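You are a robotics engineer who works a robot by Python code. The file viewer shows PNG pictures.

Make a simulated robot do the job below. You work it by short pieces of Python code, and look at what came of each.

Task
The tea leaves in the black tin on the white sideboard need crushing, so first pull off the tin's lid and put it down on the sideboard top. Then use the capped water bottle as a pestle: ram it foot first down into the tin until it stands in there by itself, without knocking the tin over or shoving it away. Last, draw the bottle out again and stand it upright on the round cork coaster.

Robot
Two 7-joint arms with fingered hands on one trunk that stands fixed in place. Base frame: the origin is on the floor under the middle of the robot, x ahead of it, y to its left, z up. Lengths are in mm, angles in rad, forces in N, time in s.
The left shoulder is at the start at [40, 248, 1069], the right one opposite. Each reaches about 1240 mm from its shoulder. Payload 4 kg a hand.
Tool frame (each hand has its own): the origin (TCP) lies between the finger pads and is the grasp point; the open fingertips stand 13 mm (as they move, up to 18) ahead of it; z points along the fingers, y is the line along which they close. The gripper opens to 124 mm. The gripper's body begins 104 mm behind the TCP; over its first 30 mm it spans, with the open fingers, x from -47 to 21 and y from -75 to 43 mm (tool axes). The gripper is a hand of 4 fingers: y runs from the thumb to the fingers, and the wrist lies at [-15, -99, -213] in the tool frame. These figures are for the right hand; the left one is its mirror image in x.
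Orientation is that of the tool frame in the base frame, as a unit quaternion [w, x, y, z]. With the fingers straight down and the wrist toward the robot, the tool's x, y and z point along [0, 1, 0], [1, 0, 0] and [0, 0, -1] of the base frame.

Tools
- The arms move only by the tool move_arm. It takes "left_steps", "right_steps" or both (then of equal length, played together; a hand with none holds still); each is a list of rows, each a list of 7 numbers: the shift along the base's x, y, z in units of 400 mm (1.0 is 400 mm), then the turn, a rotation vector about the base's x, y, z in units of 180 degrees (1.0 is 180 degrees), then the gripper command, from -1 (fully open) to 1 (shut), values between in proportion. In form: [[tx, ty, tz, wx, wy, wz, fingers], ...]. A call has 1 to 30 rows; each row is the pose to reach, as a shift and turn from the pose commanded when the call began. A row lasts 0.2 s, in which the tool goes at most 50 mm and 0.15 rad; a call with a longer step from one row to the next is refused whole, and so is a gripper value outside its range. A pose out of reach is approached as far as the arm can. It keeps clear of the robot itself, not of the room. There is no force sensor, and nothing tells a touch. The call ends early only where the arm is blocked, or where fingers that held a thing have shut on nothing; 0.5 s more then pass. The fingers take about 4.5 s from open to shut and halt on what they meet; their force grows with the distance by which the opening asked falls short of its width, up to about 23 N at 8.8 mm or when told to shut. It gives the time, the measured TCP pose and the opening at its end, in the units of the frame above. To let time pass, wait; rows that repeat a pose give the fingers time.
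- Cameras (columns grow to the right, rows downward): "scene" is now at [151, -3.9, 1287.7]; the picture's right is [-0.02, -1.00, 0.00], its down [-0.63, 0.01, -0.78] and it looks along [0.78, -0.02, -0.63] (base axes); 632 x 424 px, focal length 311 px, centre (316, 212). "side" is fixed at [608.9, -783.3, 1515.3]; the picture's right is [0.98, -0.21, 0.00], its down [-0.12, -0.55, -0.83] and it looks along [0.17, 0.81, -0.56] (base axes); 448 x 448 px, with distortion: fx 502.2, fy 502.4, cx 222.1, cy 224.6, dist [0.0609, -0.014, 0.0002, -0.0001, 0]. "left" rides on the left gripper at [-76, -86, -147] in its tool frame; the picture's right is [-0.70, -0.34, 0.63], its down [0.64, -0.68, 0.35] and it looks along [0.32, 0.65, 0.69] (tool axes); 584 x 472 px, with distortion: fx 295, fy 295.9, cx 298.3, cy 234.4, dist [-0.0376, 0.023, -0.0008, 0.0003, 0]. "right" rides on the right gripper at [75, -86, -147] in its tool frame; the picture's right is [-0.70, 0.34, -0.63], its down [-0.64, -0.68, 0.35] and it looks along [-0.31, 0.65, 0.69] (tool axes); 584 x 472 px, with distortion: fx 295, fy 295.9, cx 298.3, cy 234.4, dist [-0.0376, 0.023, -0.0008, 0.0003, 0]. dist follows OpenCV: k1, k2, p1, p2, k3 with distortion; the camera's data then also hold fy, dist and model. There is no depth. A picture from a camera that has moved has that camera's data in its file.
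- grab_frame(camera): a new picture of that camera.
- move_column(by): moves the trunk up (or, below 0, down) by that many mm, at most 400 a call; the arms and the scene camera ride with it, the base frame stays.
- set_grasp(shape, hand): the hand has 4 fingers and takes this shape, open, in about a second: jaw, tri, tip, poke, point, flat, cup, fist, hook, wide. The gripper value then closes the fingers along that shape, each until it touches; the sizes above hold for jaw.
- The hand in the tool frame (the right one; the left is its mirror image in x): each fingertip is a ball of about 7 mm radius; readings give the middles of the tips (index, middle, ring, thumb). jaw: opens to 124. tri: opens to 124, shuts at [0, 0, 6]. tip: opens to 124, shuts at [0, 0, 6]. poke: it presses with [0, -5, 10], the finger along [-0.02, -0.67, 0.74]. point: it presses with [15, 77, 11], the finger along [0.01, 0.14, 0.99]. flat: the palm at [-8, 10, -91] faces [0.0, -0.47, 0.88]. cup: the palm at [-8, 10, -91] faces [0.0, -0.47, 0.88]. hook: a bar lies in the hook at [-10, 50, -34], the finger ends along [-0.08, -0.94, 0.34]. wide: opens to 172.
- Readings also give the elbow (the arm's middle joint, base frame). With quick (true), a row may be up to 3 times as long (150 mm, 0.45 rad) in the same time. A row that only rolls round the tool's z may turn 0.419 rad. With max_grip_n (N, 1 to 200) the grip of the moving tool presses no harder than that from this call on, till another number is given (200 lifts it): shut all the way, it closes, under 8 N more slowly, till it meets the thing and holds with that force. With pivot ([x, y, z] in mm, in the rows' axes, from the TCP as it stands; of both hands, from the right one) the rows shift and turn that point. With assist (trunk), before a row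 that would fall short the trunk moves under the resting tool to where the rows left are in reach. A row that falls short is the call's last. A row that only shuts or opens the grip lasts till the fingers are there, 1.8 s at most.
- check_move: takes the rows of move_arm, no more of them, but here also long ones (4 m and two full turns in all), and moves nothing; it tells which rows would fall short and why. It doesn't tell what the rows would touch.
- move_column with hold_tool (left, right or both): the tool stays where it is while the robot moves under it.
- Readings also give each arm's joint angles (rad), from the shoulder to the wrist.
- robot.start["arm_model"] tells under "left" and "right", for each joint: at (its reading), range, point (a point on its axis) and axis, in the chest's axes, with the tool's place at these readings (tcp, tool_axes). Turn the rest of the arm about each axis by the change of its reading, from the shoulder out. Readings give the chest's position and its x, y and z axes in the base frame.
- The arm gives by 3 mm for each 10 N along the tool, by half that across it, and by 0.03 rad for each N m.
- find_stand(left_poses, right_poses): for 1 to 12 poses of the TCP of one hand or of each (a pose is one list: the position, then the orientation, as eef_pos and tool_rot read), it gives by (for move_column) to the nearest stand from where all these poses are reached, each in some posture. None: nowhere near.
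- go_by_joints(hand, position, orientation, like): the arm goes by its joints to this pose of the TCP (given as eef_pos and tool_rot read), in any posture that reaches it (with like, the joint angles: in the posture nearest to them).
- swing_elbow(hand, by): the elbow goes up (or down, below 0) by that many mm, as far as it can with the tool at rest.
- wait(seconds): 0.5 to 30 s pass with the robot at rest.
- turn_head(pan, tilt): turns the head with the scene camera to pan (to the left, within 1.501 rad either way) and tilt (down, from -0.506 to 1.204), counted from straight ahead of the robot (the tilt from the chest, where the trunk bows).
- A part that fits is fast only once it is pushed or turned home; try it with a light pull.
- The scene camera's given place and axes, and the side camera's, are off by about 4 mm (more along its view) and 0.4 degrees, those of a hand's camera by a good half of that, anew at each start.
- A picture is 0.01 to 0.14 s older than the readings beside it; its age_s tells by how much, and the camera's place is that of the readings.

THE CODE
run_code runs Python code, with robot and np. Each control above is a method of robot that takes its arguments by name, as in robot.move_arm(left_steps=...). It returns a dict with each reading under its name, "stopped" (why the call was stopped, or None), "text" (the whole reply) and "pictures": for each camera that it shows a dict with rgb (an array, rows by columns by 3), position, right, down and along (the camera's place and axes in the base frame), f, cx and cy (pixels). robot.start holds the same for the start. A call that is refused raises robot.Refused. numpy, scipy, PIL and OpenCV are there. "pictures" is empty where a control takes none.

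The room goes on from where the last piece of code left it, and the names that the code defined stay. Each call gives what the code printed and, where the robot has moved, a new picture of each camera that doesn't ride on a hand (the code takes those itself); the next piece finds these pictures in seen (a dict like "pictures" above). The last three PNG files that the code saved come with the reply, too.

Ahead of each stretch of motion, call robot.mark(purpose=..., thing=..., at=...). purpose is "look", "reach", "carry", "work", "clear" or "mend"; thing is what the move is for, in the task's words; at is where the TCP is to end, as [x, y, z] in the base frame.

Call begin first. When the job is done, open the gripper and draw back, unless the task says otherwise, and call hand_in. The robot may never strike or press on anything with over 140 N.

Request:
begin()

```text
The code runs in /workdir/runs/start0.
t: 0.0
left_eef_pos: [745.0, 176.8, 1150.0]
left_tool_rot: [0.0, 0.707, 0.707, 0.0]
left_grip_width: 123.8
left_shape: jaw
left_fingertips: [[-7.8, 69.8, 5.3], [9.0, 69.3, 5.2], [25.8, 70.4, -0.1], [-0.2, -69.5, 1.7]]
left_joint angles: [1.716, 0.668, -0.944, 1.822, 1.119, -1.85, 0.93]
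left_elbow: [463.6, 548.9, 1087.1]
right_eef_pos: [521.1, -359.9, 1167.9]
right_tool_rot: [-0.001, 0.707, 0.708, -0.001]
right_grip_width: 123.7
right_shape: jaw
right_fingertips: [[8.1, 68.8, 4.8], [-8.5, 68.9, 5.4], [-25.8, 70.0, 0.0], [0.0, -68.6, 0.5]]
right_joint angles: [1.511, 1.077, -0.49, 2.231, 1.438, -2.016, 0.916]
right_elbow: [304.7, -696.4, 1049.7]
trunk travel left (down, up): [-232.0, 246.0]
chest position: [5.4, -2.2, 1071.9]
chest axes: [[0.9887, 0.0002, -0.1499], [0.0, 1.0, 0.0013], [0.1499, -0.0012, 0.9887]]
head pan, tilt: [-0.024, 0.527]
at 0 s; pictures: scene, side
```

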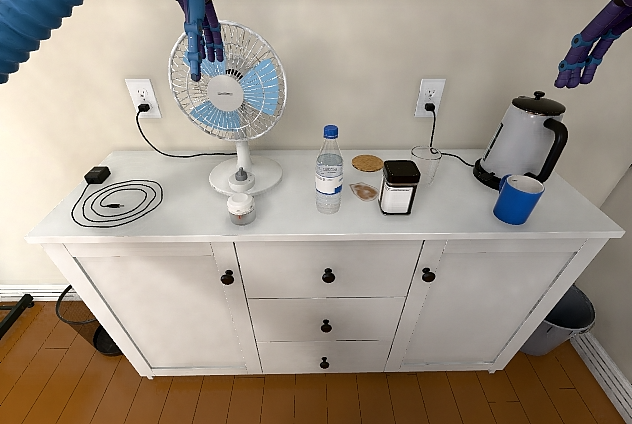

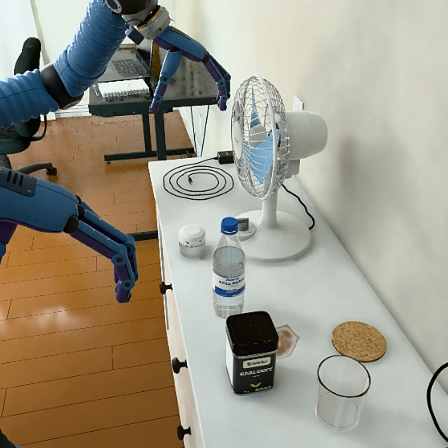

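```python
from PIL import Image
import cv2, json
S=robot.start
print(S.keys())
for k,v in S['pictures'].items():
    print(k,{a:(b if a!='rgb' else b.shape) for a,b in v.items()})
print(json.dumps(S['arm_model'],default=lambda o:o.tolist()))
def crop(p,box,name,s=5):
    im=Image.fromarray(np.asarray(p['rgb']).astype(np.uint8)).crop(box)
    im=im.resize((im.width*s,im.height*s),Image.BICUBIC); im.save(name)
P0=S['pictures']
crop(P0['scene'],(295,110,455,240),'a.png',7)
crop(P0['side'],(190,200,410,448),'b.png',5)
```

```text
dict_keys(['stopped', 'text', 't', 'left_eef_pos', 'left_tool_rot', 'left_grip_width', 'left_shape', 'left_fingertips', 'left_joint angles', 'left_elbow', 'right_eef_pos', 'right_tool_rot', 'right_grip_width', 'right_shape', 'right_fingertips', 'right_joint angles', 'right_elbow', 'trunk travel left (down, up)', 'chest position', 'chest axes', 'head pan, tilt', 'pictures', 'arm_model'])
scene {'position': array([ 151. ,   -3.9, 1287.7]), 'right': array([-0.0243, -0.9997,  0.0024]), 'down': array([-0.6261,  0.0134, -0.7796]), 'along': array([ 0.7793, -0.0205, -0.6263]), 'f': 311.3, 'cx': 316.0, 'cy': 212.0, 'age_s': 0.026, 'rgb': (424, 632, 3)}
right {'position': array([ 435. , -284.2, 1315.1]), 'right': array([ 0.3382, -0.6961,  0.6334]), 'down': array([-0.6821, -0.645 , -0.3445]), 'along': array([ 0.6484, -0.3155, -0.6929]), 'f': 295.0, 'cx': 298.3, 'cy': 234.4, 'fy': 295.9, 'dist': array([-0.0376,  0.023 , -0.0008,  0.0003,  0.    ]), 'model': 'radial', 'age_s': 0.026, 'rgb': (472, 584, 3)}
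left {'position': array([ 658.3,  100.6, 1295.7]), 'right': array([-0.3378, -0.6957, -0.634 ]), 'down': array([-0.6817,  0.6453, -0.3448]), 'along': array([ 0.649 ,  0.3157, -0.6922]), 'f': 295.0, 'cx': 298.3, 'cy': 234.4, 'fy': 295.9, 'dist': array([-0.0376,  0.023 , -0.0008,  0.0003,  0.    ]), 'model': 'radial', 'age_s': 0.038, 'rgb': (472, 584, 3)}
side {'position': array([ 608.9, -783.3, 1515.3]), 'right': array([ 0.9779, -0.2093,  0.    ]), 'down': array([-0.1167, -0.5453, -0.8301]), 'along': array([ 0.1737,  0.8117, -0.5577]), 'f': 502.2, 'cx': 222.1, 'cy': 224.6, 'fy': 502.4, 'dist': array([ 0.0609, -0.014 ,  0.0002, -0.0001,  0.    ]), 'model': 'radial', 'age_s': 0.029, 'rgb': (448, 448, 3)}
{"left": {"at": [1.71583, 0.66864, -0.9451, 1.82247, 1.11928, -1.8497, 0.93026], "range": [[-1.15192, 2.96706], [-0.40143, 2.56563], [-2.56563, 2.56563], [0.03491, 2.51327], [-2.86234, 2.86234], [-2.00713, 2.00713], [-3.00197, 3.00197]], "point": [[34.3, 164.1, 1.2], [34.3, 249.4, 1.1], [155.4, 346.1, 19.3], [452.8, 548.6, 85.6], [515.2, 446.5, 188.7], [581.5, 195.3, 386.3], [620.9, 195.3, 348.0]], "axis": [[-0.0002, -1.0, 0.0012], [-0.1495, 0.0013, 0.9888], [-0.776, -0.6199, -0.1165], [0.4801, -0.4606, -0.7465], [-0.2031, 0.7696, -0.6054], [-0.5584, -0.5989, -0.574], [-0.7174, 0.001, 0.6967]], "slides": [false, false, false, false, false, false, false], "tcp": [712.1, 180.0, 190.9], "tool_axes": [[-0.0004, 1.0, -0.0019], [0.9881, 0.0007, 0.1536], [0.1536, -0.0018, -0.9881]]}, "right": {"at": [1.51146, 1.07652, -0.49114, 2.23105, 1.43833, -2.01516, 0.91595], "range": [[-1.15192, 2.96706], [-0.40143, 2.56563], [-2.56563, 2.56563], [0.03491, 2.51327], [-2.86234, 2.86234], [-2.00713, 2.00713], [-3.00197, 3.00197]], "point": [[34.3, -161.4, 1.6], [34.3, -246.7, 1.7], [108.1, -384.1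, -2.1], [297.4, -696.3, 20.3], [332.9, -606.5, 145.1], [357.4, -372.3, 371.2], [396.8, -372.4, 332.8]], "axis": [[-0.0002, -1.0, 0.0012], [-0.0543, -0.0012, -0.9985], [0.4735, -0.8805, -0.0246], [-0.7496, -0.4175, 0.5136], [0.0749, 0.7175, 0.6925], [0.553, -0.6078, 0.57], [0.717, -0.0013, -0.697]], "slides": [false, false, false, false, false, false, false], "tcp": [487.9, -357.7, 175.6], "tool_axes": [[-0.0001, 1.0, -0.002], [0.9882, 0.0004, 0.1532], [0.1532, -0.002, -0.9882]]}}
at 0 s; pictures: a.png, b.png
```

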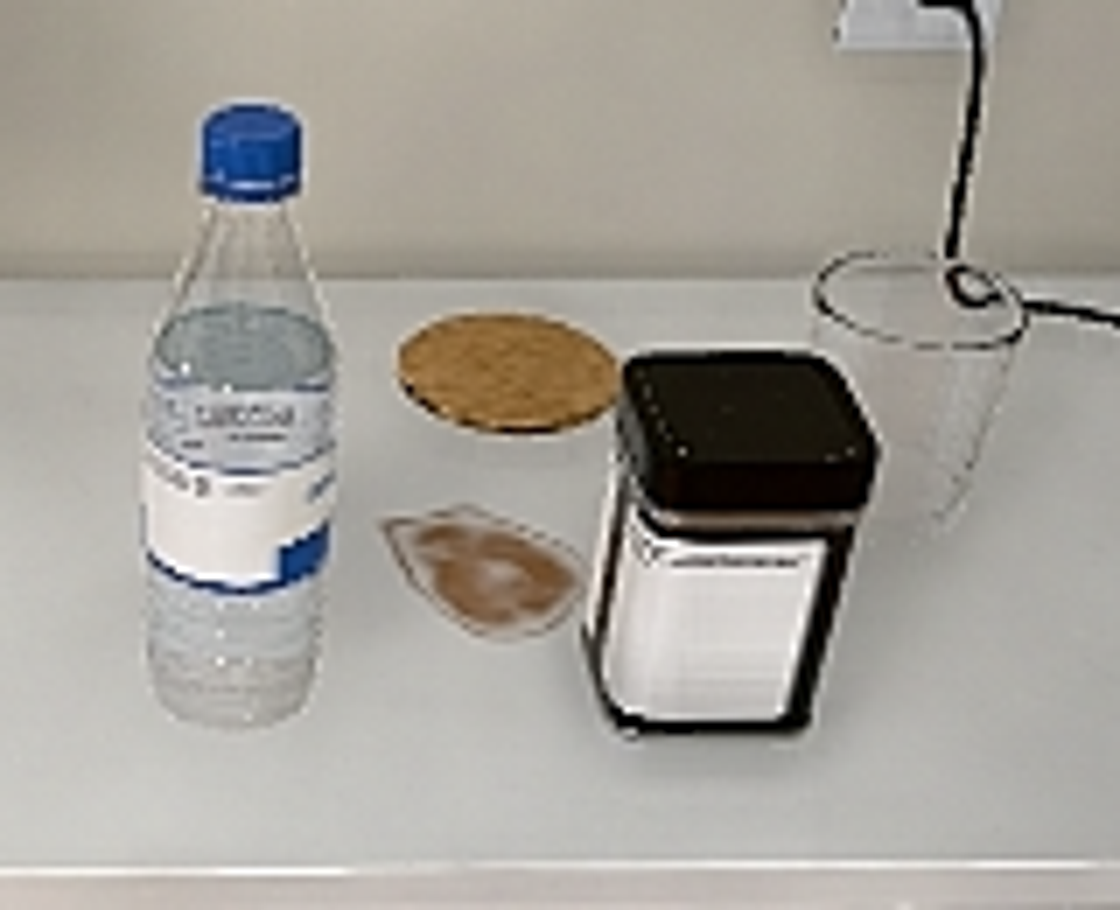

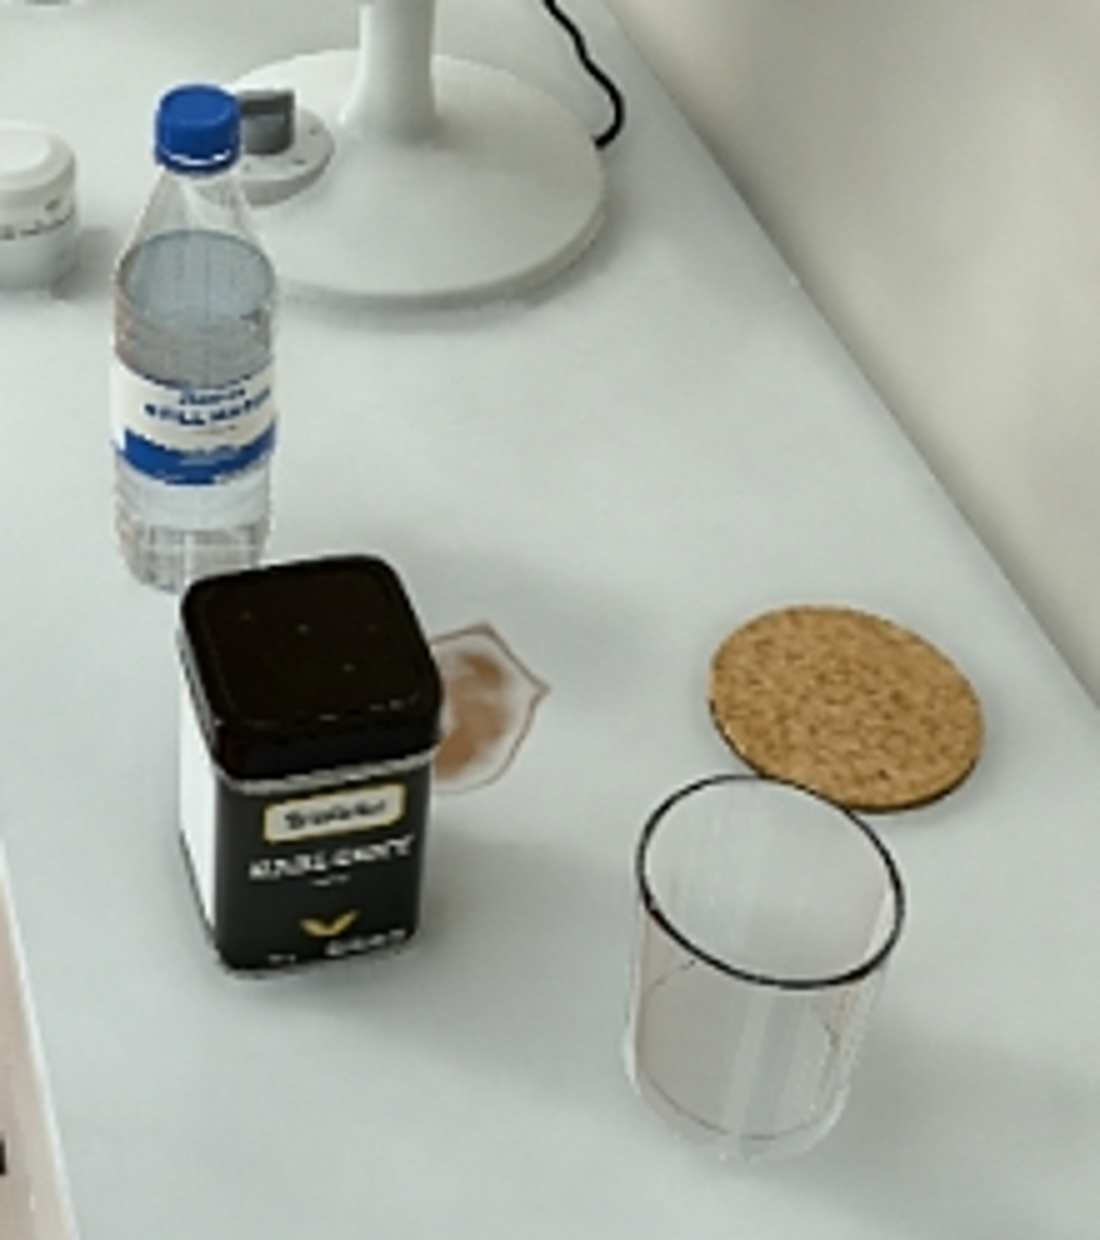

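```python
from scipy.spatial.transform import Rotation as Rot, Slerp
np.set_printoptions(precision=3,suppress=True,linewidth=160)
def KD(p):
    return np.array([[p['f'],0,p['cx']],[0,p.get('fy',p['f']),p['cy']],[0,0,1.]]),np.array(p.get('dist',np.zeros(5)),float)
def RC(p): return np.array([p['right'],p['down'],p['along']],float)
def ray(p,uv):
    K,D=KD(p); n=cv2.undistortPoints(np.array([[uv]],float),K,D)[0,0]
    d=RC(p).T@np.array([n[0],n[1],1]); return np.array(p['position'],float),d/np.linalg.norm(d)
def proj(p,X):
    X=np.atleast_2d(np.array(X,float)); K,D=KD(p)
    c=(X-np.array(p['position']))@RC(p).T
    return cv2.projectPoints(c,np.zeros(3),np.zeros(3),K,D)[0][:,0]
def tri(*obs):
    A=np.zeros((3,3));b=np.zeros(3);rs=[]
    for p,uv in obs:
        o,d=ray(p,uv);M=np.eye(3)-np.outer(d,d);A+=M;b+=M@o;rs.append((o,M))
    X=np.linalg.solve(A,b)
    return X,[round(float(np.linalg.norm(M@(X-o))),1) for o,M in rs]
def onz(p,uv,z):
    o,d=ray(p,uv); return o+d*(z-o[2])/d[2]
sc,sd=P0['scene'],P0['side']
a=lambda x,y:(295+x/7-.5,110+y/7-.5)
b=lambda x,y:(190+x/5-.5,200+y/5-.5)
print('cap',tri((sc,a(252,124)),(sd,b(198,106))))
print('coaster',tri((sc,a(511,369)),(sd,b(846,704))))
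print('lid',tri((sc,a(748,408)),(sd,b(310,643))))
print('glass rim',tri((sc,a(921,299)),(sd,b(771,880))))
print('stain tip',tri((sc,a(381,522)),(sd,b(487,624))))
print('stain tip',tri((sc,a(468,505)),(sd,b(549,689))))
crop(P0['left'],(0,0,584,472),'a.png',2)
crop(P0['right'],(0,0,584,472),'b.png',2)
crop(P0['scene'],(0,0,632,424),'c.png',2)
```

```text
cap (array([ 778.221,  -49.758, 1015.876]), [1.8, 1.8])
coaster (array([ 998.658, -184.982,  803.975]), [1.6, 1.6])
lid (array([ 778.09 , -218.415,  914.729]), [1.8, 1.8])
glass rim (array([ 898.33 , -318.865,  889.774]), [1.2, 1.2])
stain tip (array([ 881.385, -114.984,  801.232]), [1.2, 1.2])
stain tip (array([ 893.896, -151.859,  800.672]), [1.1, 1.1])
at 0 s; pictures: a.png, b.png, c.png
```

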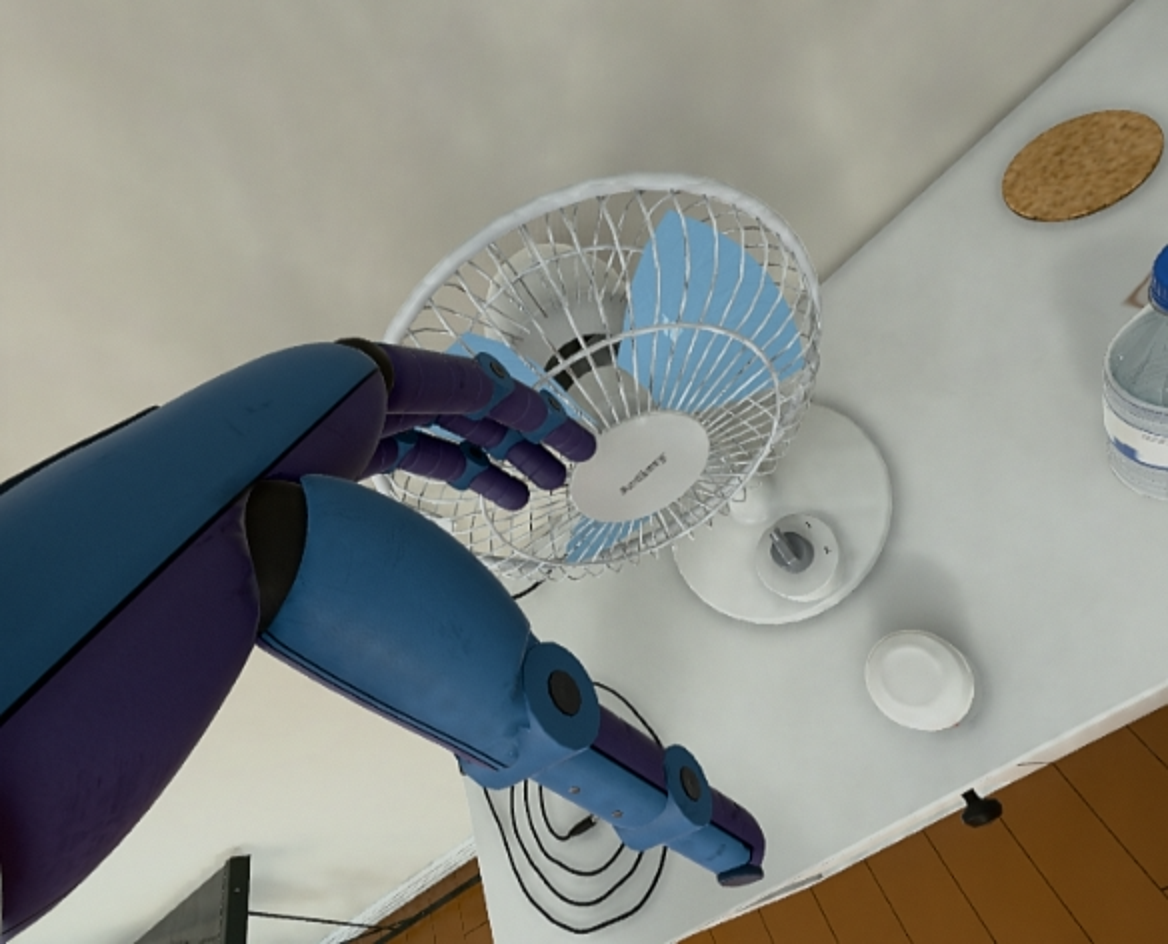

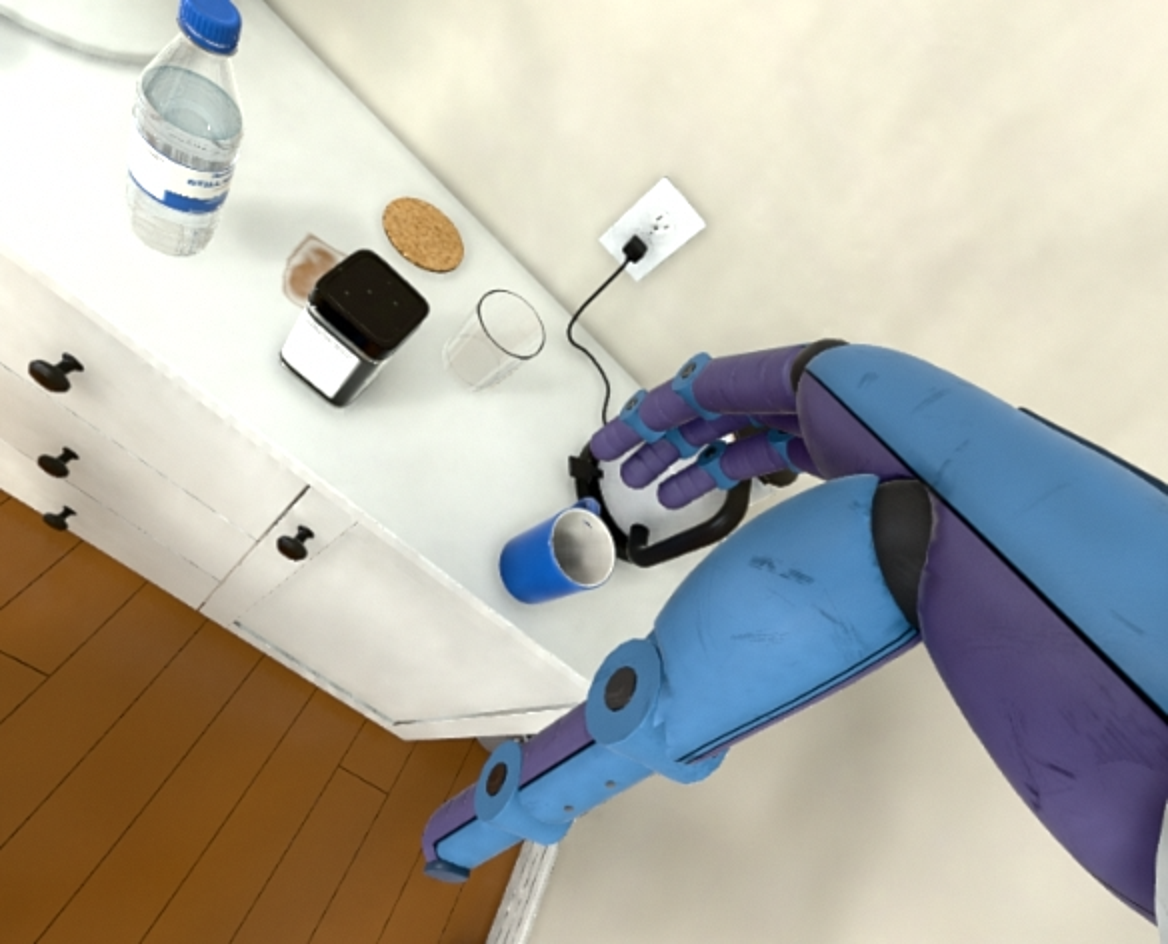

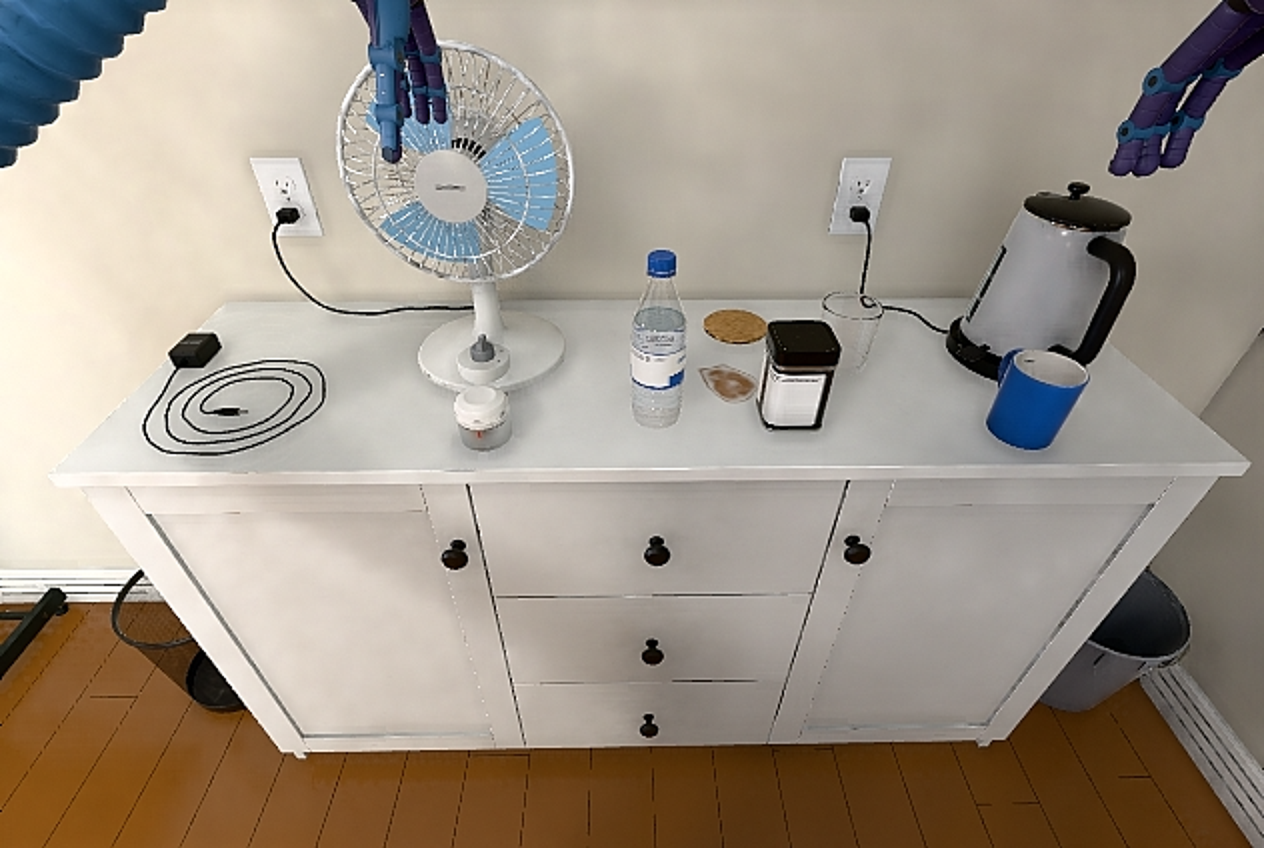

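```python
rc,lc=P0['right'],P0['left']
h=lambda x,y:(x/2-.5,y/2-.5)
print('coaster',tri((sc,a(511,369)),(sd,b(846,704)),(rc,h(423,234)),(lc,h(1083,165))))
print('coaster hand',tri((rc,h(423,234)),(lc,h(1083,165))))
print('lid',tri((sc,a(748,408)),(sd,b(310,643)),(rc,h(372,299))))
for n,uv in dict(fl=(52,474),fr=(1249,463),bl=(226,303),bm=(800,299),fm=(700,466),jar=(484,432),mug=(1022,428),kettle=(1010,350),fanR=(565,345),fanF=(490,392)).items(): print(n,onz(sc,h(*uv),801))
def rsq(c,w,r,yaw,z,w2=None):
    w2=w2 or w; pts=[]
    for k,(sx,sy) in enumerate([(1,1),(-1,1),(-1,-1),(1,-1)]):
        for t in np.linspace(0,np.pi/2,6):
            pts.append([sx*(w/2-r)+r*np.cos(t+k*np.pi/2),sy*(w2/2-r)+r*np.sin(t+k*np.pi/2)])
    pts=np.array(pts+pts[:1]); R=np.array([[np.cos(yaw),-np.sin(yaw)],[np.sin(yaw),np.cos(yaw)]])
    return np.c_[pts@R.T+np.array(c[:2]),np.full(len(pts),z)]
def circ(c,r,z):
    t=np.linspace(0,2*np.pi,49); return np.c_[c[0]+r*np.cos(t),c[1]+r*np.sin(t),np.full(49,z)]
def over(p,box,curves,name=None,s=6):
    im=Image.fromarray(np.asarray(p['rgb']).astype(np.uint8)).crop(box)
    im=np.array(im.resize((im.width*s,im.height*s),Image.BICUBIC))
    cols=[(255,0,0),(0,200,0),(255,0,255),(0,200,255),(255,160,0)]
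    for i,c in enumerate(curves):
        uv=(proj(p,c)+.5-np.array(box[:2]))*s
        if len(uv)==1: cv2.circle(im,tuple(int(v) for v in uv[0]),4,cols[i%5],1)
        else: cv2.polylines(im,[np.round(uv).astype(np.int32)],False,cols[i%5],1,cv2.LINE_AA)
    if name: Image.fromarray(im).save(name)
    return im
T=(778,-218);B=(778,-50)
cur=[rsq(T,78,14,-.03,915),rsq(T,78,14,-.03,895),rsq(T,76,13,-.03,801),circ(B,15,1016),circ(B,32,930),circ(B,32,870),circ(B,32,810),circ((998,-185),48,805)]
over(sc,(295,110,455,240),cur,'a.png',7);over(sd,(190,200,410,448),cur,'b.png',5);over(rc,(40,0,280,220),cur,'c.png',5)
```

```text
coaster (array([ 999.232, -183.201,  803.779]), [3.1, 0.9, 2.7, 0.5])
coaster hand (array([ 997.16 , -181.143,  806.769]), [0.5, 0.5])
lid (array([ 777.967, -217.89 ,  914.626]), [2.0, 1.7, 0.7])
fl [682.007 640.516 801.   ]
fr [ 670.704 -735.054  801.   ]
bl [1091.273  641.874  801.   ]
bm [1086.665 -306.979  801.   ]
fm [679.426 -95.293 801.   ]
jar [746.762 163.707 801.   ]
mug [ 740.33  -503.369  801.   ]
kettle [ 921.023 -579.082  801.   ]
fanR [948.38   76.508 801.   ]
fanF [830.988 169.327 801.   ]
at 0 s; pictures: a.png, b.png, c.png
```

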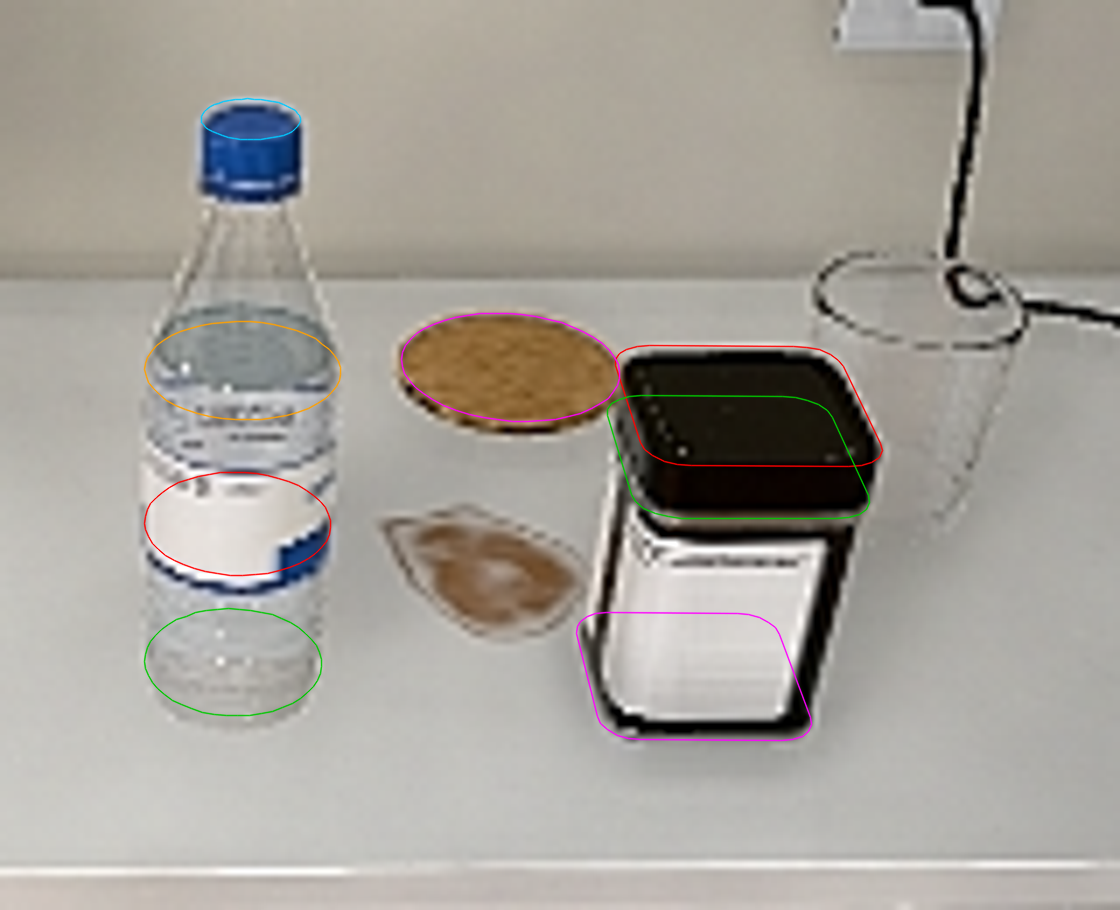

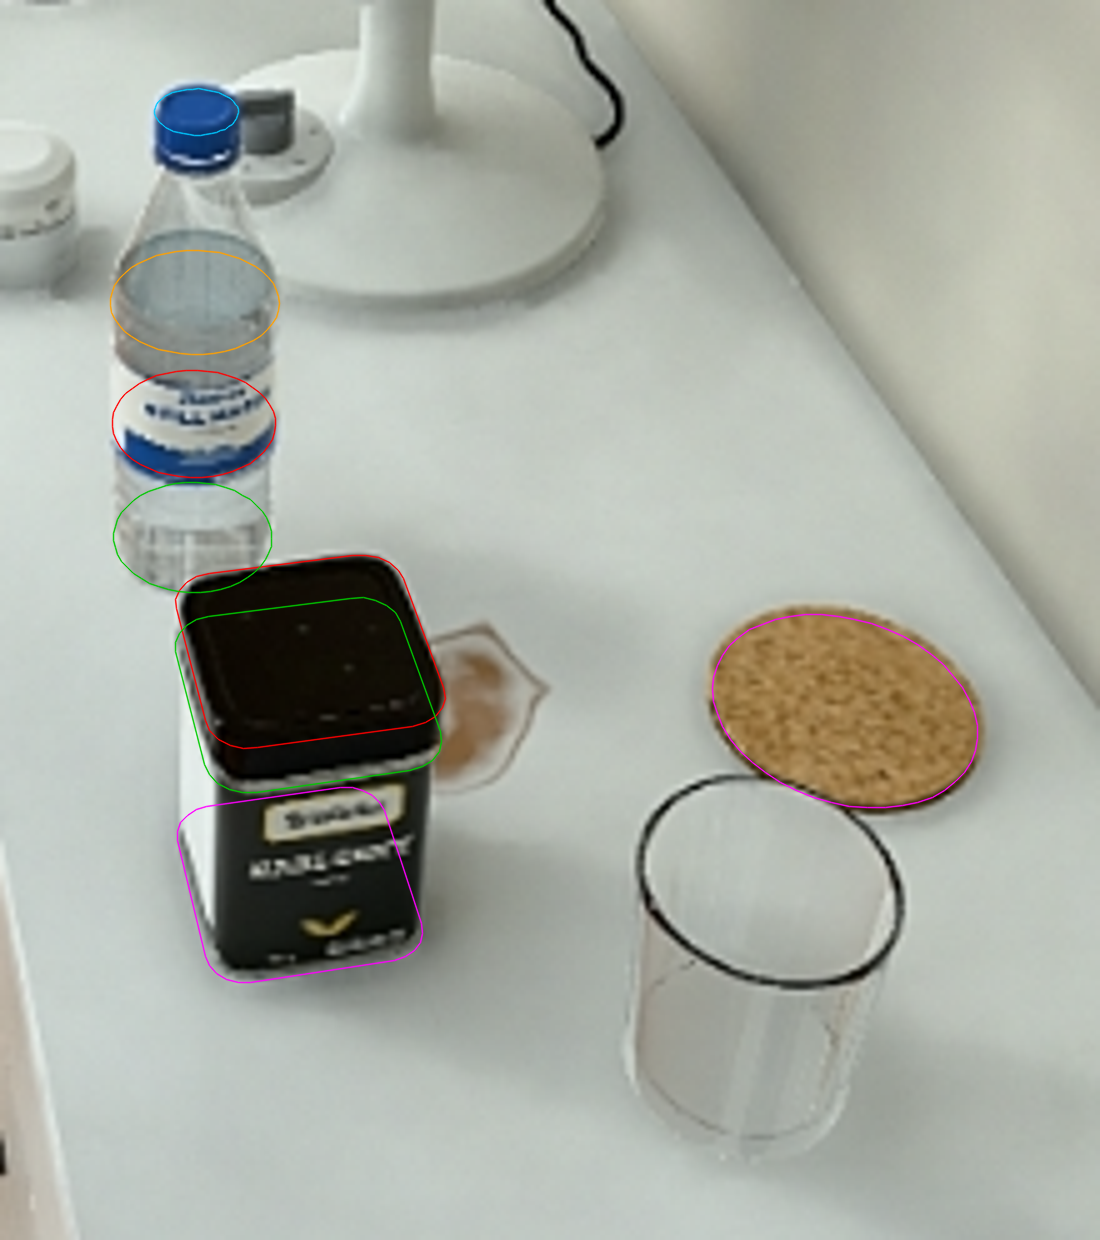

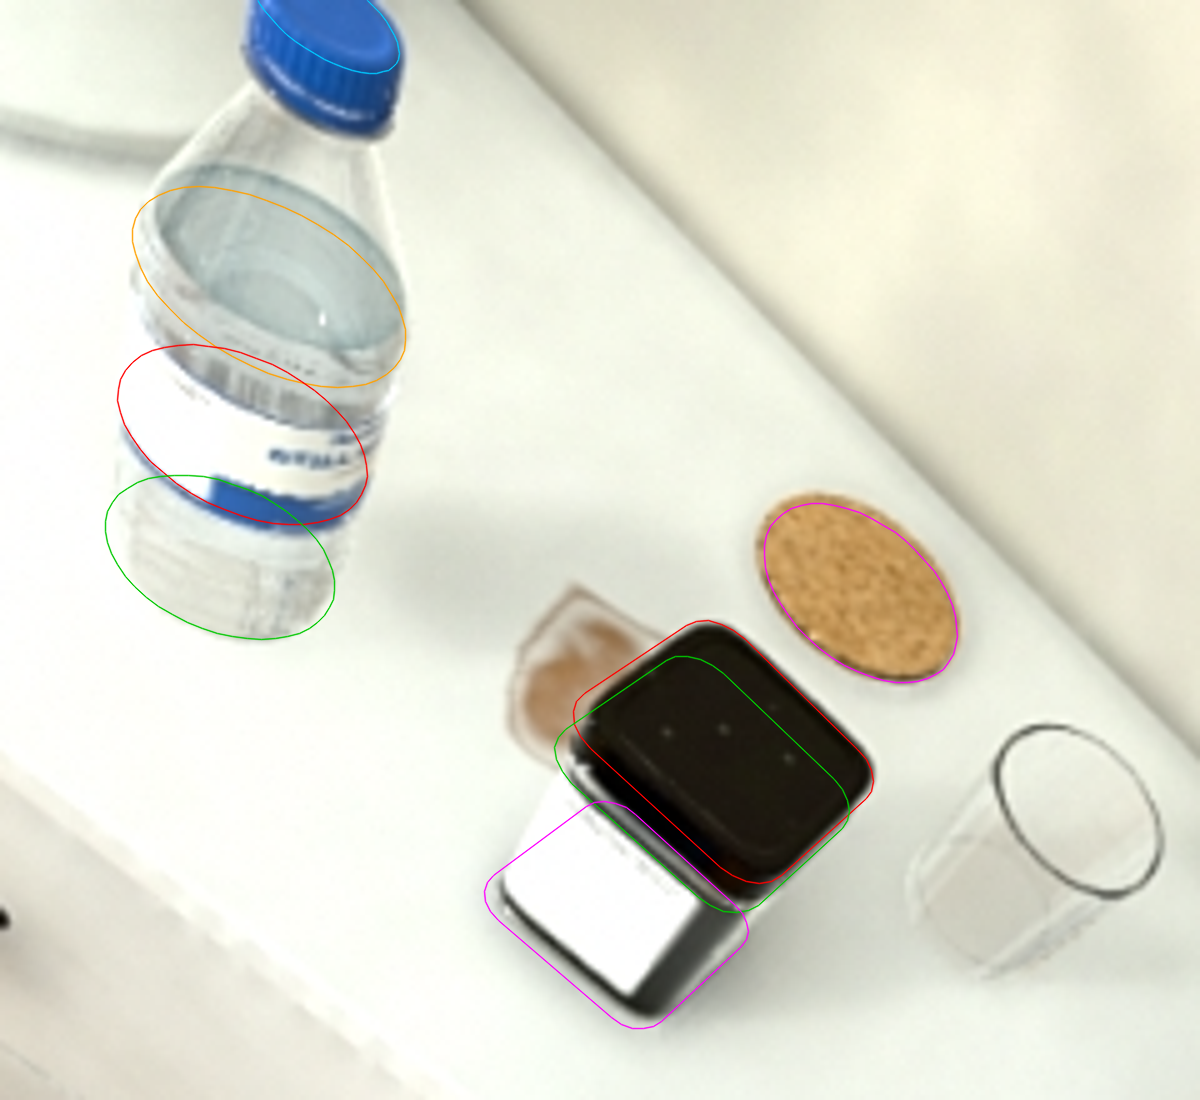

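```python
print('fan hub',tri((sc,h(451,187)),(lc,h(639,466))))
print('fan rim right', [ (x,ray(sc,h(574,185))[0]+ray(sc,h(574,185))[1]*(x-151)/ray(sc,h(574,185))[1][0]) for x in (870,900,930)])
from scipy.interpolate import PchipInterpolator
def q2R(q): return Rot.from_quat([q[1],q[2],q[3],q[0]])
def R2q(R): q=R.as_quat(); return [float(q[3]),float(q[0]),float(q[1]),float(q[2])]
DOWN=Rot.from_matrix(np.array([[0,1,0],[1,0,0],[0,0,-1.]]).T)
FRONT=Rot.from_matrix(np.array([[0,0,1],[0,-1,0],[1,0,0.]]).T)
rz=lambda a:Rot.from_rotvec([0,0,a]); ry=lambda a:Rot.from_rotvec([0,a,0]); rx=lambda a:Rot.from_rotvec([a,0,0])
g=lambda w:float(np.clip(1-2*w/124,-1,1))
cmd={s:dict(p=np.array(S[s+'_eef_pos'],float),R=q2R(S[s+'_tool_rot']),g=-1.) for s in('left','right')}
def plan(side,way,n,ease=True):
    """way: list of (u, pos, Rot or None, grip or None), u in (0,1]"""
    c=cmd[side]; us=[0];ps=[c['p']];ur=[0];Rs=[c['R']];ug=[0];gs=[c['g']]
    for u,p,R,gg in way:
        if p is not None: us.append(u);ps.append(np.array(p,float))
        if R is not None: ur.append(u);Rs.append(R)
        if gg is not None: ug.append(u);gs.append(gg)
    if us[-1]<1: us.append(1);ps.append(ps[-1])
    if ur[-1]<1: ur.append(1);Rs.append(Rs[-1])
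    t=np.arange(1,n+1)/n
    if ease: t=np.clip(t-0.5*np.sin(2*np.pi*t)/(2*np.pi),0,1)
    P=PchipInterpolator(us,np.array(ps))(t); RR=Slerp(ur,Rot.concatenate(Rs))(t); G=np.interp(t,ug,gs)
    rows=[[*((P[i]-c['p'])/400),*((RR[i]*c['R'].inv()).as_rotvec()/np.pi),G[i]] for i in range(n)]
    rows=[[float(v) for v in r] for r in rows]
    dp=np.linalg.norm(np.diff(np.vstack([c['p'],P]),axis=0),axis=1).max()
    dr=max([(RR[0]*c['R'].inv()).magnitude()]+[(RR[i+1]*RR[i].inv()).magnitude() for i in range(n-1)])
    return dict(side=side,rows=rows,P=P,end=dict(p=P[-1],R=RR[n-1],g=float(G[-1])),dp=dp,dr=dr)
def show(r,sides=('left','right')):
    print('t',r['t'],'stopped',r['stopped'])
    for s in sides:
        print(s,np.array(r[s+'_eef_pos']),'cmd',cmd[s]['p'],'rot err',(q2R(r[s+'_tool_rot'])*cmd[s]['R'].inv()).as_rotvec(),'w',r[s+'_grip_width'])
        print('   tips',np.array(r[s+'_fingertips']).tolist(),'\n   q',r[s+'_joint angles'],'elbow',r[s+'_elbow'])
def go(*pl,**kw):
    global last
    r=robot.move_arm(**{p['side']+'_steps':p['rows'] for p in pl},**kw); last=r
    for p in pl: cmd[p['side']]=p['end']
    if r['stopped']: print('!!!',r['text'])
    show(r); return r
def chk(*pl):
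    for p in pl: print(p['side'],'dp',p['dp'],'dr',p['dr'])
    print(robot.check_move(**{p['side']+'_steps':p['rows'] for p in pl})['text'])
yaw=-0.03
RH=rz(yaw)*ry(0.09)*FRONT; RL=rz(yaw)*DOWN
pr=plan('right',[(.5,(560,-275,990),None,None),(.85,(635,-217,882),None,None),(1,(690,-215,868),RH,g(110))],22)
pl=plan('left',[(.35,(745,20,1125),None,None),(.65,(762,-140,1075),None,None),(.85,(776,-205,1020),None,None),(1,(778,-218,975),RL,g(100))],22)
chk(pr,pl)
print(robot.find_stand(left_poses=[[778,-218,915]+R2q(RL),[745,55,818]+R2q(RL),[778,-50,1015]+R2q(rz(-.5)*DOWN),[778,-218,1150]+R2q(rz(-.5)*DOWN),[999,-183,1020]+R2q(rz(-.5)*DOWN),[950,-183,1120]+R2q(rz(-.5)*DOWN)],right_poses=[[770,-218,860]+R2q(RH)])['text'])
```

```text
fan hub (array([ 859.966,  182.529, 1060.563]), [2.1, 2.1])
fan rim right [(870, array([ 870.   ,   44.647, 1058.56 ])), (900, array([ 900.   ,   46.673, 1048.999])), (930, array([ 930.   ,   48.698, 1039.439]))]
right dp 30.453693064744897 dr 0.14010235889970366
left dp 40.98324743716882 dr 0.0020362232994048167
right hand would fall short: row 8, 9, 10, 11, 12, 13, 14, 15, 16, 17, 18, 19, 20, 21, 22 (row 8: joint 4 at its end (1 is at the shoulder); short by 18.0 mm and 0.087 rad; another posture of the arm reaches the last pose; with assist the robot looks for a place from which the rows are in reach)
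left fingertips at the last pose, as now bent (base frame): [[845.0, -227.0, 971.0], [845.0, -210.0, 971.0], [847.0, -193.0, 976.0], [707.0, -215.0, 975.0]]
right fingertips at the last pose, as now bent (base frame): [[692.0, -284.0, 877.0], [690.0, -284.0, 860.0], [684.0, -284.0, 844.0], [691.0, -146.0, 870.0]]
by: None
at 0 s; pictures: scene, side
```

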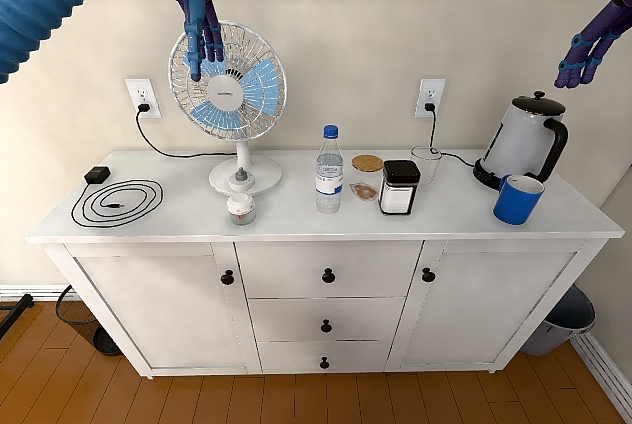

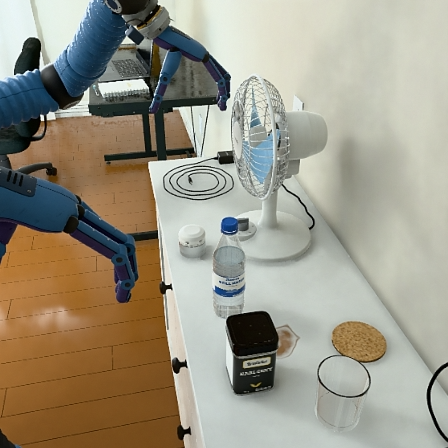

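```python
from scipy.optimize import least_squares
AM=S['arm_model']; last=S
def fk(side,q,st=None):
    st=st or last; m=AM[side]; R=np.eye(3); t=np.zeros(3); pts=[]
    for i in range(7):
        p=np.array(m['point'][i]);ax=np.array(m['axis'][i]); pts.append(R@p+t)
        Ri=Rot.from_rotvec(ax/np.linalg.norm(ax)*(q[i]-m['at'][i])).as_matrix()
        t=t+R@(p-Ri@p); R=R@Ri
    C=np.array(st['chest axes']).T; c0=np.array(st['chest position'])
    return C@(R@np.array(m['tcp'])+t)+c0, Rot.from_matrix(C@R@np.array(m['tool_axes']).T), np.array(pts)@C.T+c0
print(fk('right',S['right_joint angles'])[0],R2q(fk('right',S['right_joint angles'])[1]))
def ik(side,p,R,q0,ez=None,w=1.):
    rg=np.array(AM[side]['range']); q0=np.clip(q0,rg[:,0]+1e-3,rg[:,1]-1e-3)
    def f(q):
        P,RR,pts=fk(side,q)
        return np.r_[P-p,(RR*R.inv()).as_rotvec()*300,w*(q-q0),0 if ez is None else (pts[3][2]-ez)*.03]
    s=least_squares(f,q0,bounds=(rg[:,0],rg[:,1])); return s.x,np.linalg.norm(s.fun[:6]),fk(side,s.x)[2][3]
for ez in (600,700,800,900,1000):
    print('R',ez,*ik('right',np.array([770,-218,860]),RH,S['right_joint angles'],ez))
print(robot.find_stand(right_poses=[[770,-218,860]+R2q(RH)])['text'])
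for p,y in [((778,-218,915),0),((745,55,818),0),((778,-50,1015),-.5),((778,-218,1150),-.5),((999,-183,1020),-.5),((950,-183,1120),-.5)]:
    print(p,robot.find_stand(left_poses=[list(p)+R2q(rz(y)*DOWN)])['text'],*ik('left',np.array(p),rz(y)*DOWN,S['left_joint angles']))
```

```text
[ 513.953 -360.529 1172.096] [0.0015573713407651497, 0.7074132131300618, 0.7067978241995072, 0.0009778498614123467]
R 600 [ 0.514  0.289 -0.525  2.069 -0.903 -1.503  2.454] 0.014446792895070773 [ 250.334 -379.681  609.649]
R 700 [ 0.742  0.547 -0.846  2.069 -0.702 -1.761  2.702] 0.013261971000630562 [ 317.278 -495.893  702.62 ]
R 800 [ 0.997  0.68  -1.162  2.069 -0.504 -1.912  2.928] 0.013314095297872407 [ 369.188 -549.858  798.886]
R 900 [ 1.086  0.706 -1.268  2.069 -0.438 -1.947  3.002] 0.12042772546305243 [ 384.073 -559.536  830.357]
R 1000 [ 1.087  0.706 -1.269  2.069 -0.437 -1.948  3.002] 0.28221024395634403 [ 384.209 -559.608  830.649]
by: 0.0
(778, -218, 915) by: 0.0 [ 1.564  0.062 -1.261  1.493  0.752 -1.685  1.25 ] 0.00281618273589654 [ 556.383  244.674 1000.307]
(745, 55, 818) by: 0.0 [ 1.347  0.577 -1.193  1.924  0.723 -1.595  1.167] 0.0027910632759806354 [468.072 502.472 916.688]
(778, -50, 1015) by: 0.0 [ 1.578  0.38  -1.068  1.693  1.06  -1.535  0.666] 0.0017870866450186062 [ 532.047  410.334 1017.486]
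(778, -218, 1150) by: 200.0 [ 1.797  0.044 -1.065  1.348  1.084 -1.605  0.687] 0.0039193613213916135 [ 557.307  238.347 1127.964]
(999, -183, 1020) by: None [ 1.739 -0.11  -1.079  0.672  1.047 -1.256  0.226] 0.018156817539775282 [ 552.326  158.072 1097.19 ]
(950, -183, 1120) by: 0.0 [ 1.819 -0.064 -1.054  0.816  1.075 -1.395  0.314] 0.012782976959078528 [ 551.856  182.189 1139.166]
at 0 s; pictures: scene, side
```

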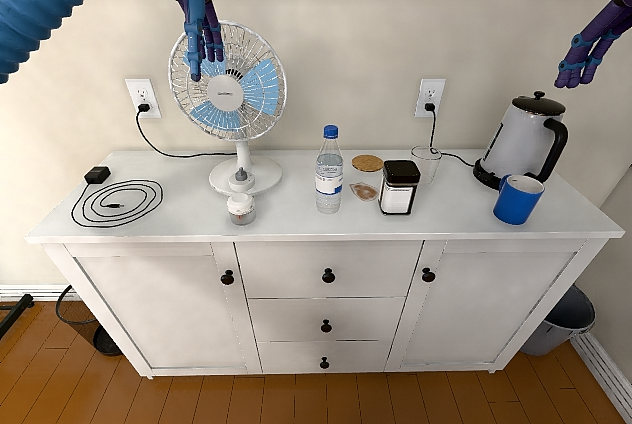

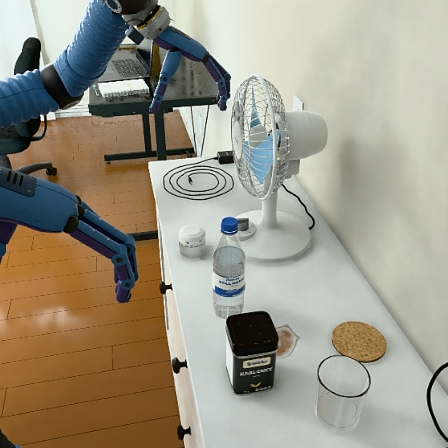

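```python
def longrows(side,poses):
    c=cmd[side]
    return [[float(v) for v in (*((np.array(p)-c['p'])/400),*((R*c['R'].inv()).as_rotvec()/np.pi),c['g'])] for p,R in poses]
def lchk(side,poses):
    return robot.check_move(**{side+'_steps':longrows(side,poses)})['text'].split('\n')[0]
for y in (0,-.3,-.6,-.9):
    Ry=rz(y)*DOWN
    print(y,lchk('left',[((745,0,1120),RL),((778,-218,1000),RL),((778,-218,915),RL),((778,-218,1060),RL),((745,55,1060),RL),((745,55,818),RL),((745,55,1050),RL),((778,-50,1015),Ry),((778,-50,1150),Ry),((778,-218,1150),Ry),((778,-218,1015),Ry),((778,-218,1150),Ry),((900,-200,1140),Ry),((999,-183,1060),Ry),((999,-183,1020),Ry)]))
for mid in [(640,-320,1080),(690,-300,1050),(720,-300,1100)]:
    pr=plan('right',[(.45,mid,None,None),(.85,(700,-222,900),None,None),(1,(710,-216,868),RH,g(110))],22)
    chk(pr)
RC_=rz(yaw)*rx(np.radians(68))*DOWN
print(RC_.as_matrix())
pr=plan('right',[(.5,(700,-300,1060),None,None),(.8,(775,-250,960),None,None),(1,(778,-225,862),RC_,g(110))],22)
chk(pr)
print('R',*ik('right',np.array([778,-225,862]),RC_,S['right_joint angles']))
print('mug rim',tri((sc,h(1050,368)),(rc,h(584,547))))
crop(sd,(0,0,260,320),'a.png',4)
```

```text
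0 every row is in reach
-0.3 every row is in reach
-0.6 every row is in reach
-0.9 every row is in reach
right dp 41.52971336367611 dr 0.14010235889970366
every row is in reach
right fingertips at the last pose, as now bent (base frame): [[712.0, -285.0, 877.0], [710.0, -285.0, 860.0], [704.0, -285.0, 844.0], [711.0, -147.0, 870.0]]
right dp 31.806230582046506 dr 0.14010235889970366
every row is in reach
right fingertips at the last pose, as now bent (base frame): [[712.0, -285.0, 877.0], [710.0, -285.0, 860.0], [704.0, -285.0, 844.0], [711.0, -147.0, 870.0]]
right dp 42.34620437514628 dr 0.14010235889970366
every row is in reach
right fingertips at the last pose, as now bent (base frame): [[712.0, -285.0, 877.0], [710.0, -285.0, 860.0], [704.0, -285.0, 844.0], [711.0, -147.0, 870.0]]
[[ 0.011  1.     0.028]
 [ 0.374 -0.03   0.927]
 [ 0.927  0.    -0.375]]
right dp 31.73584169836872 dr 0.08058251440895989
every row is in reach
right fingertips at the last pose, as now bent (base frame): [[845.0, -219.0, 869.0], [845.0, -226.0, 854.0], [846.0, -237.0, 840.0], [707.0, -221.0, 863.0]]
R [ 0.609  0.597 -0.165  1.82   1.35  -1.002  0.795] 0.005773130217784681 [ 265.664 -536.46   696.748]
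mug rim (array([ 747.389, -503.887,  886.678]), [2.0, 2.0])
at 0 s; pictures: scene, side, a.png
```

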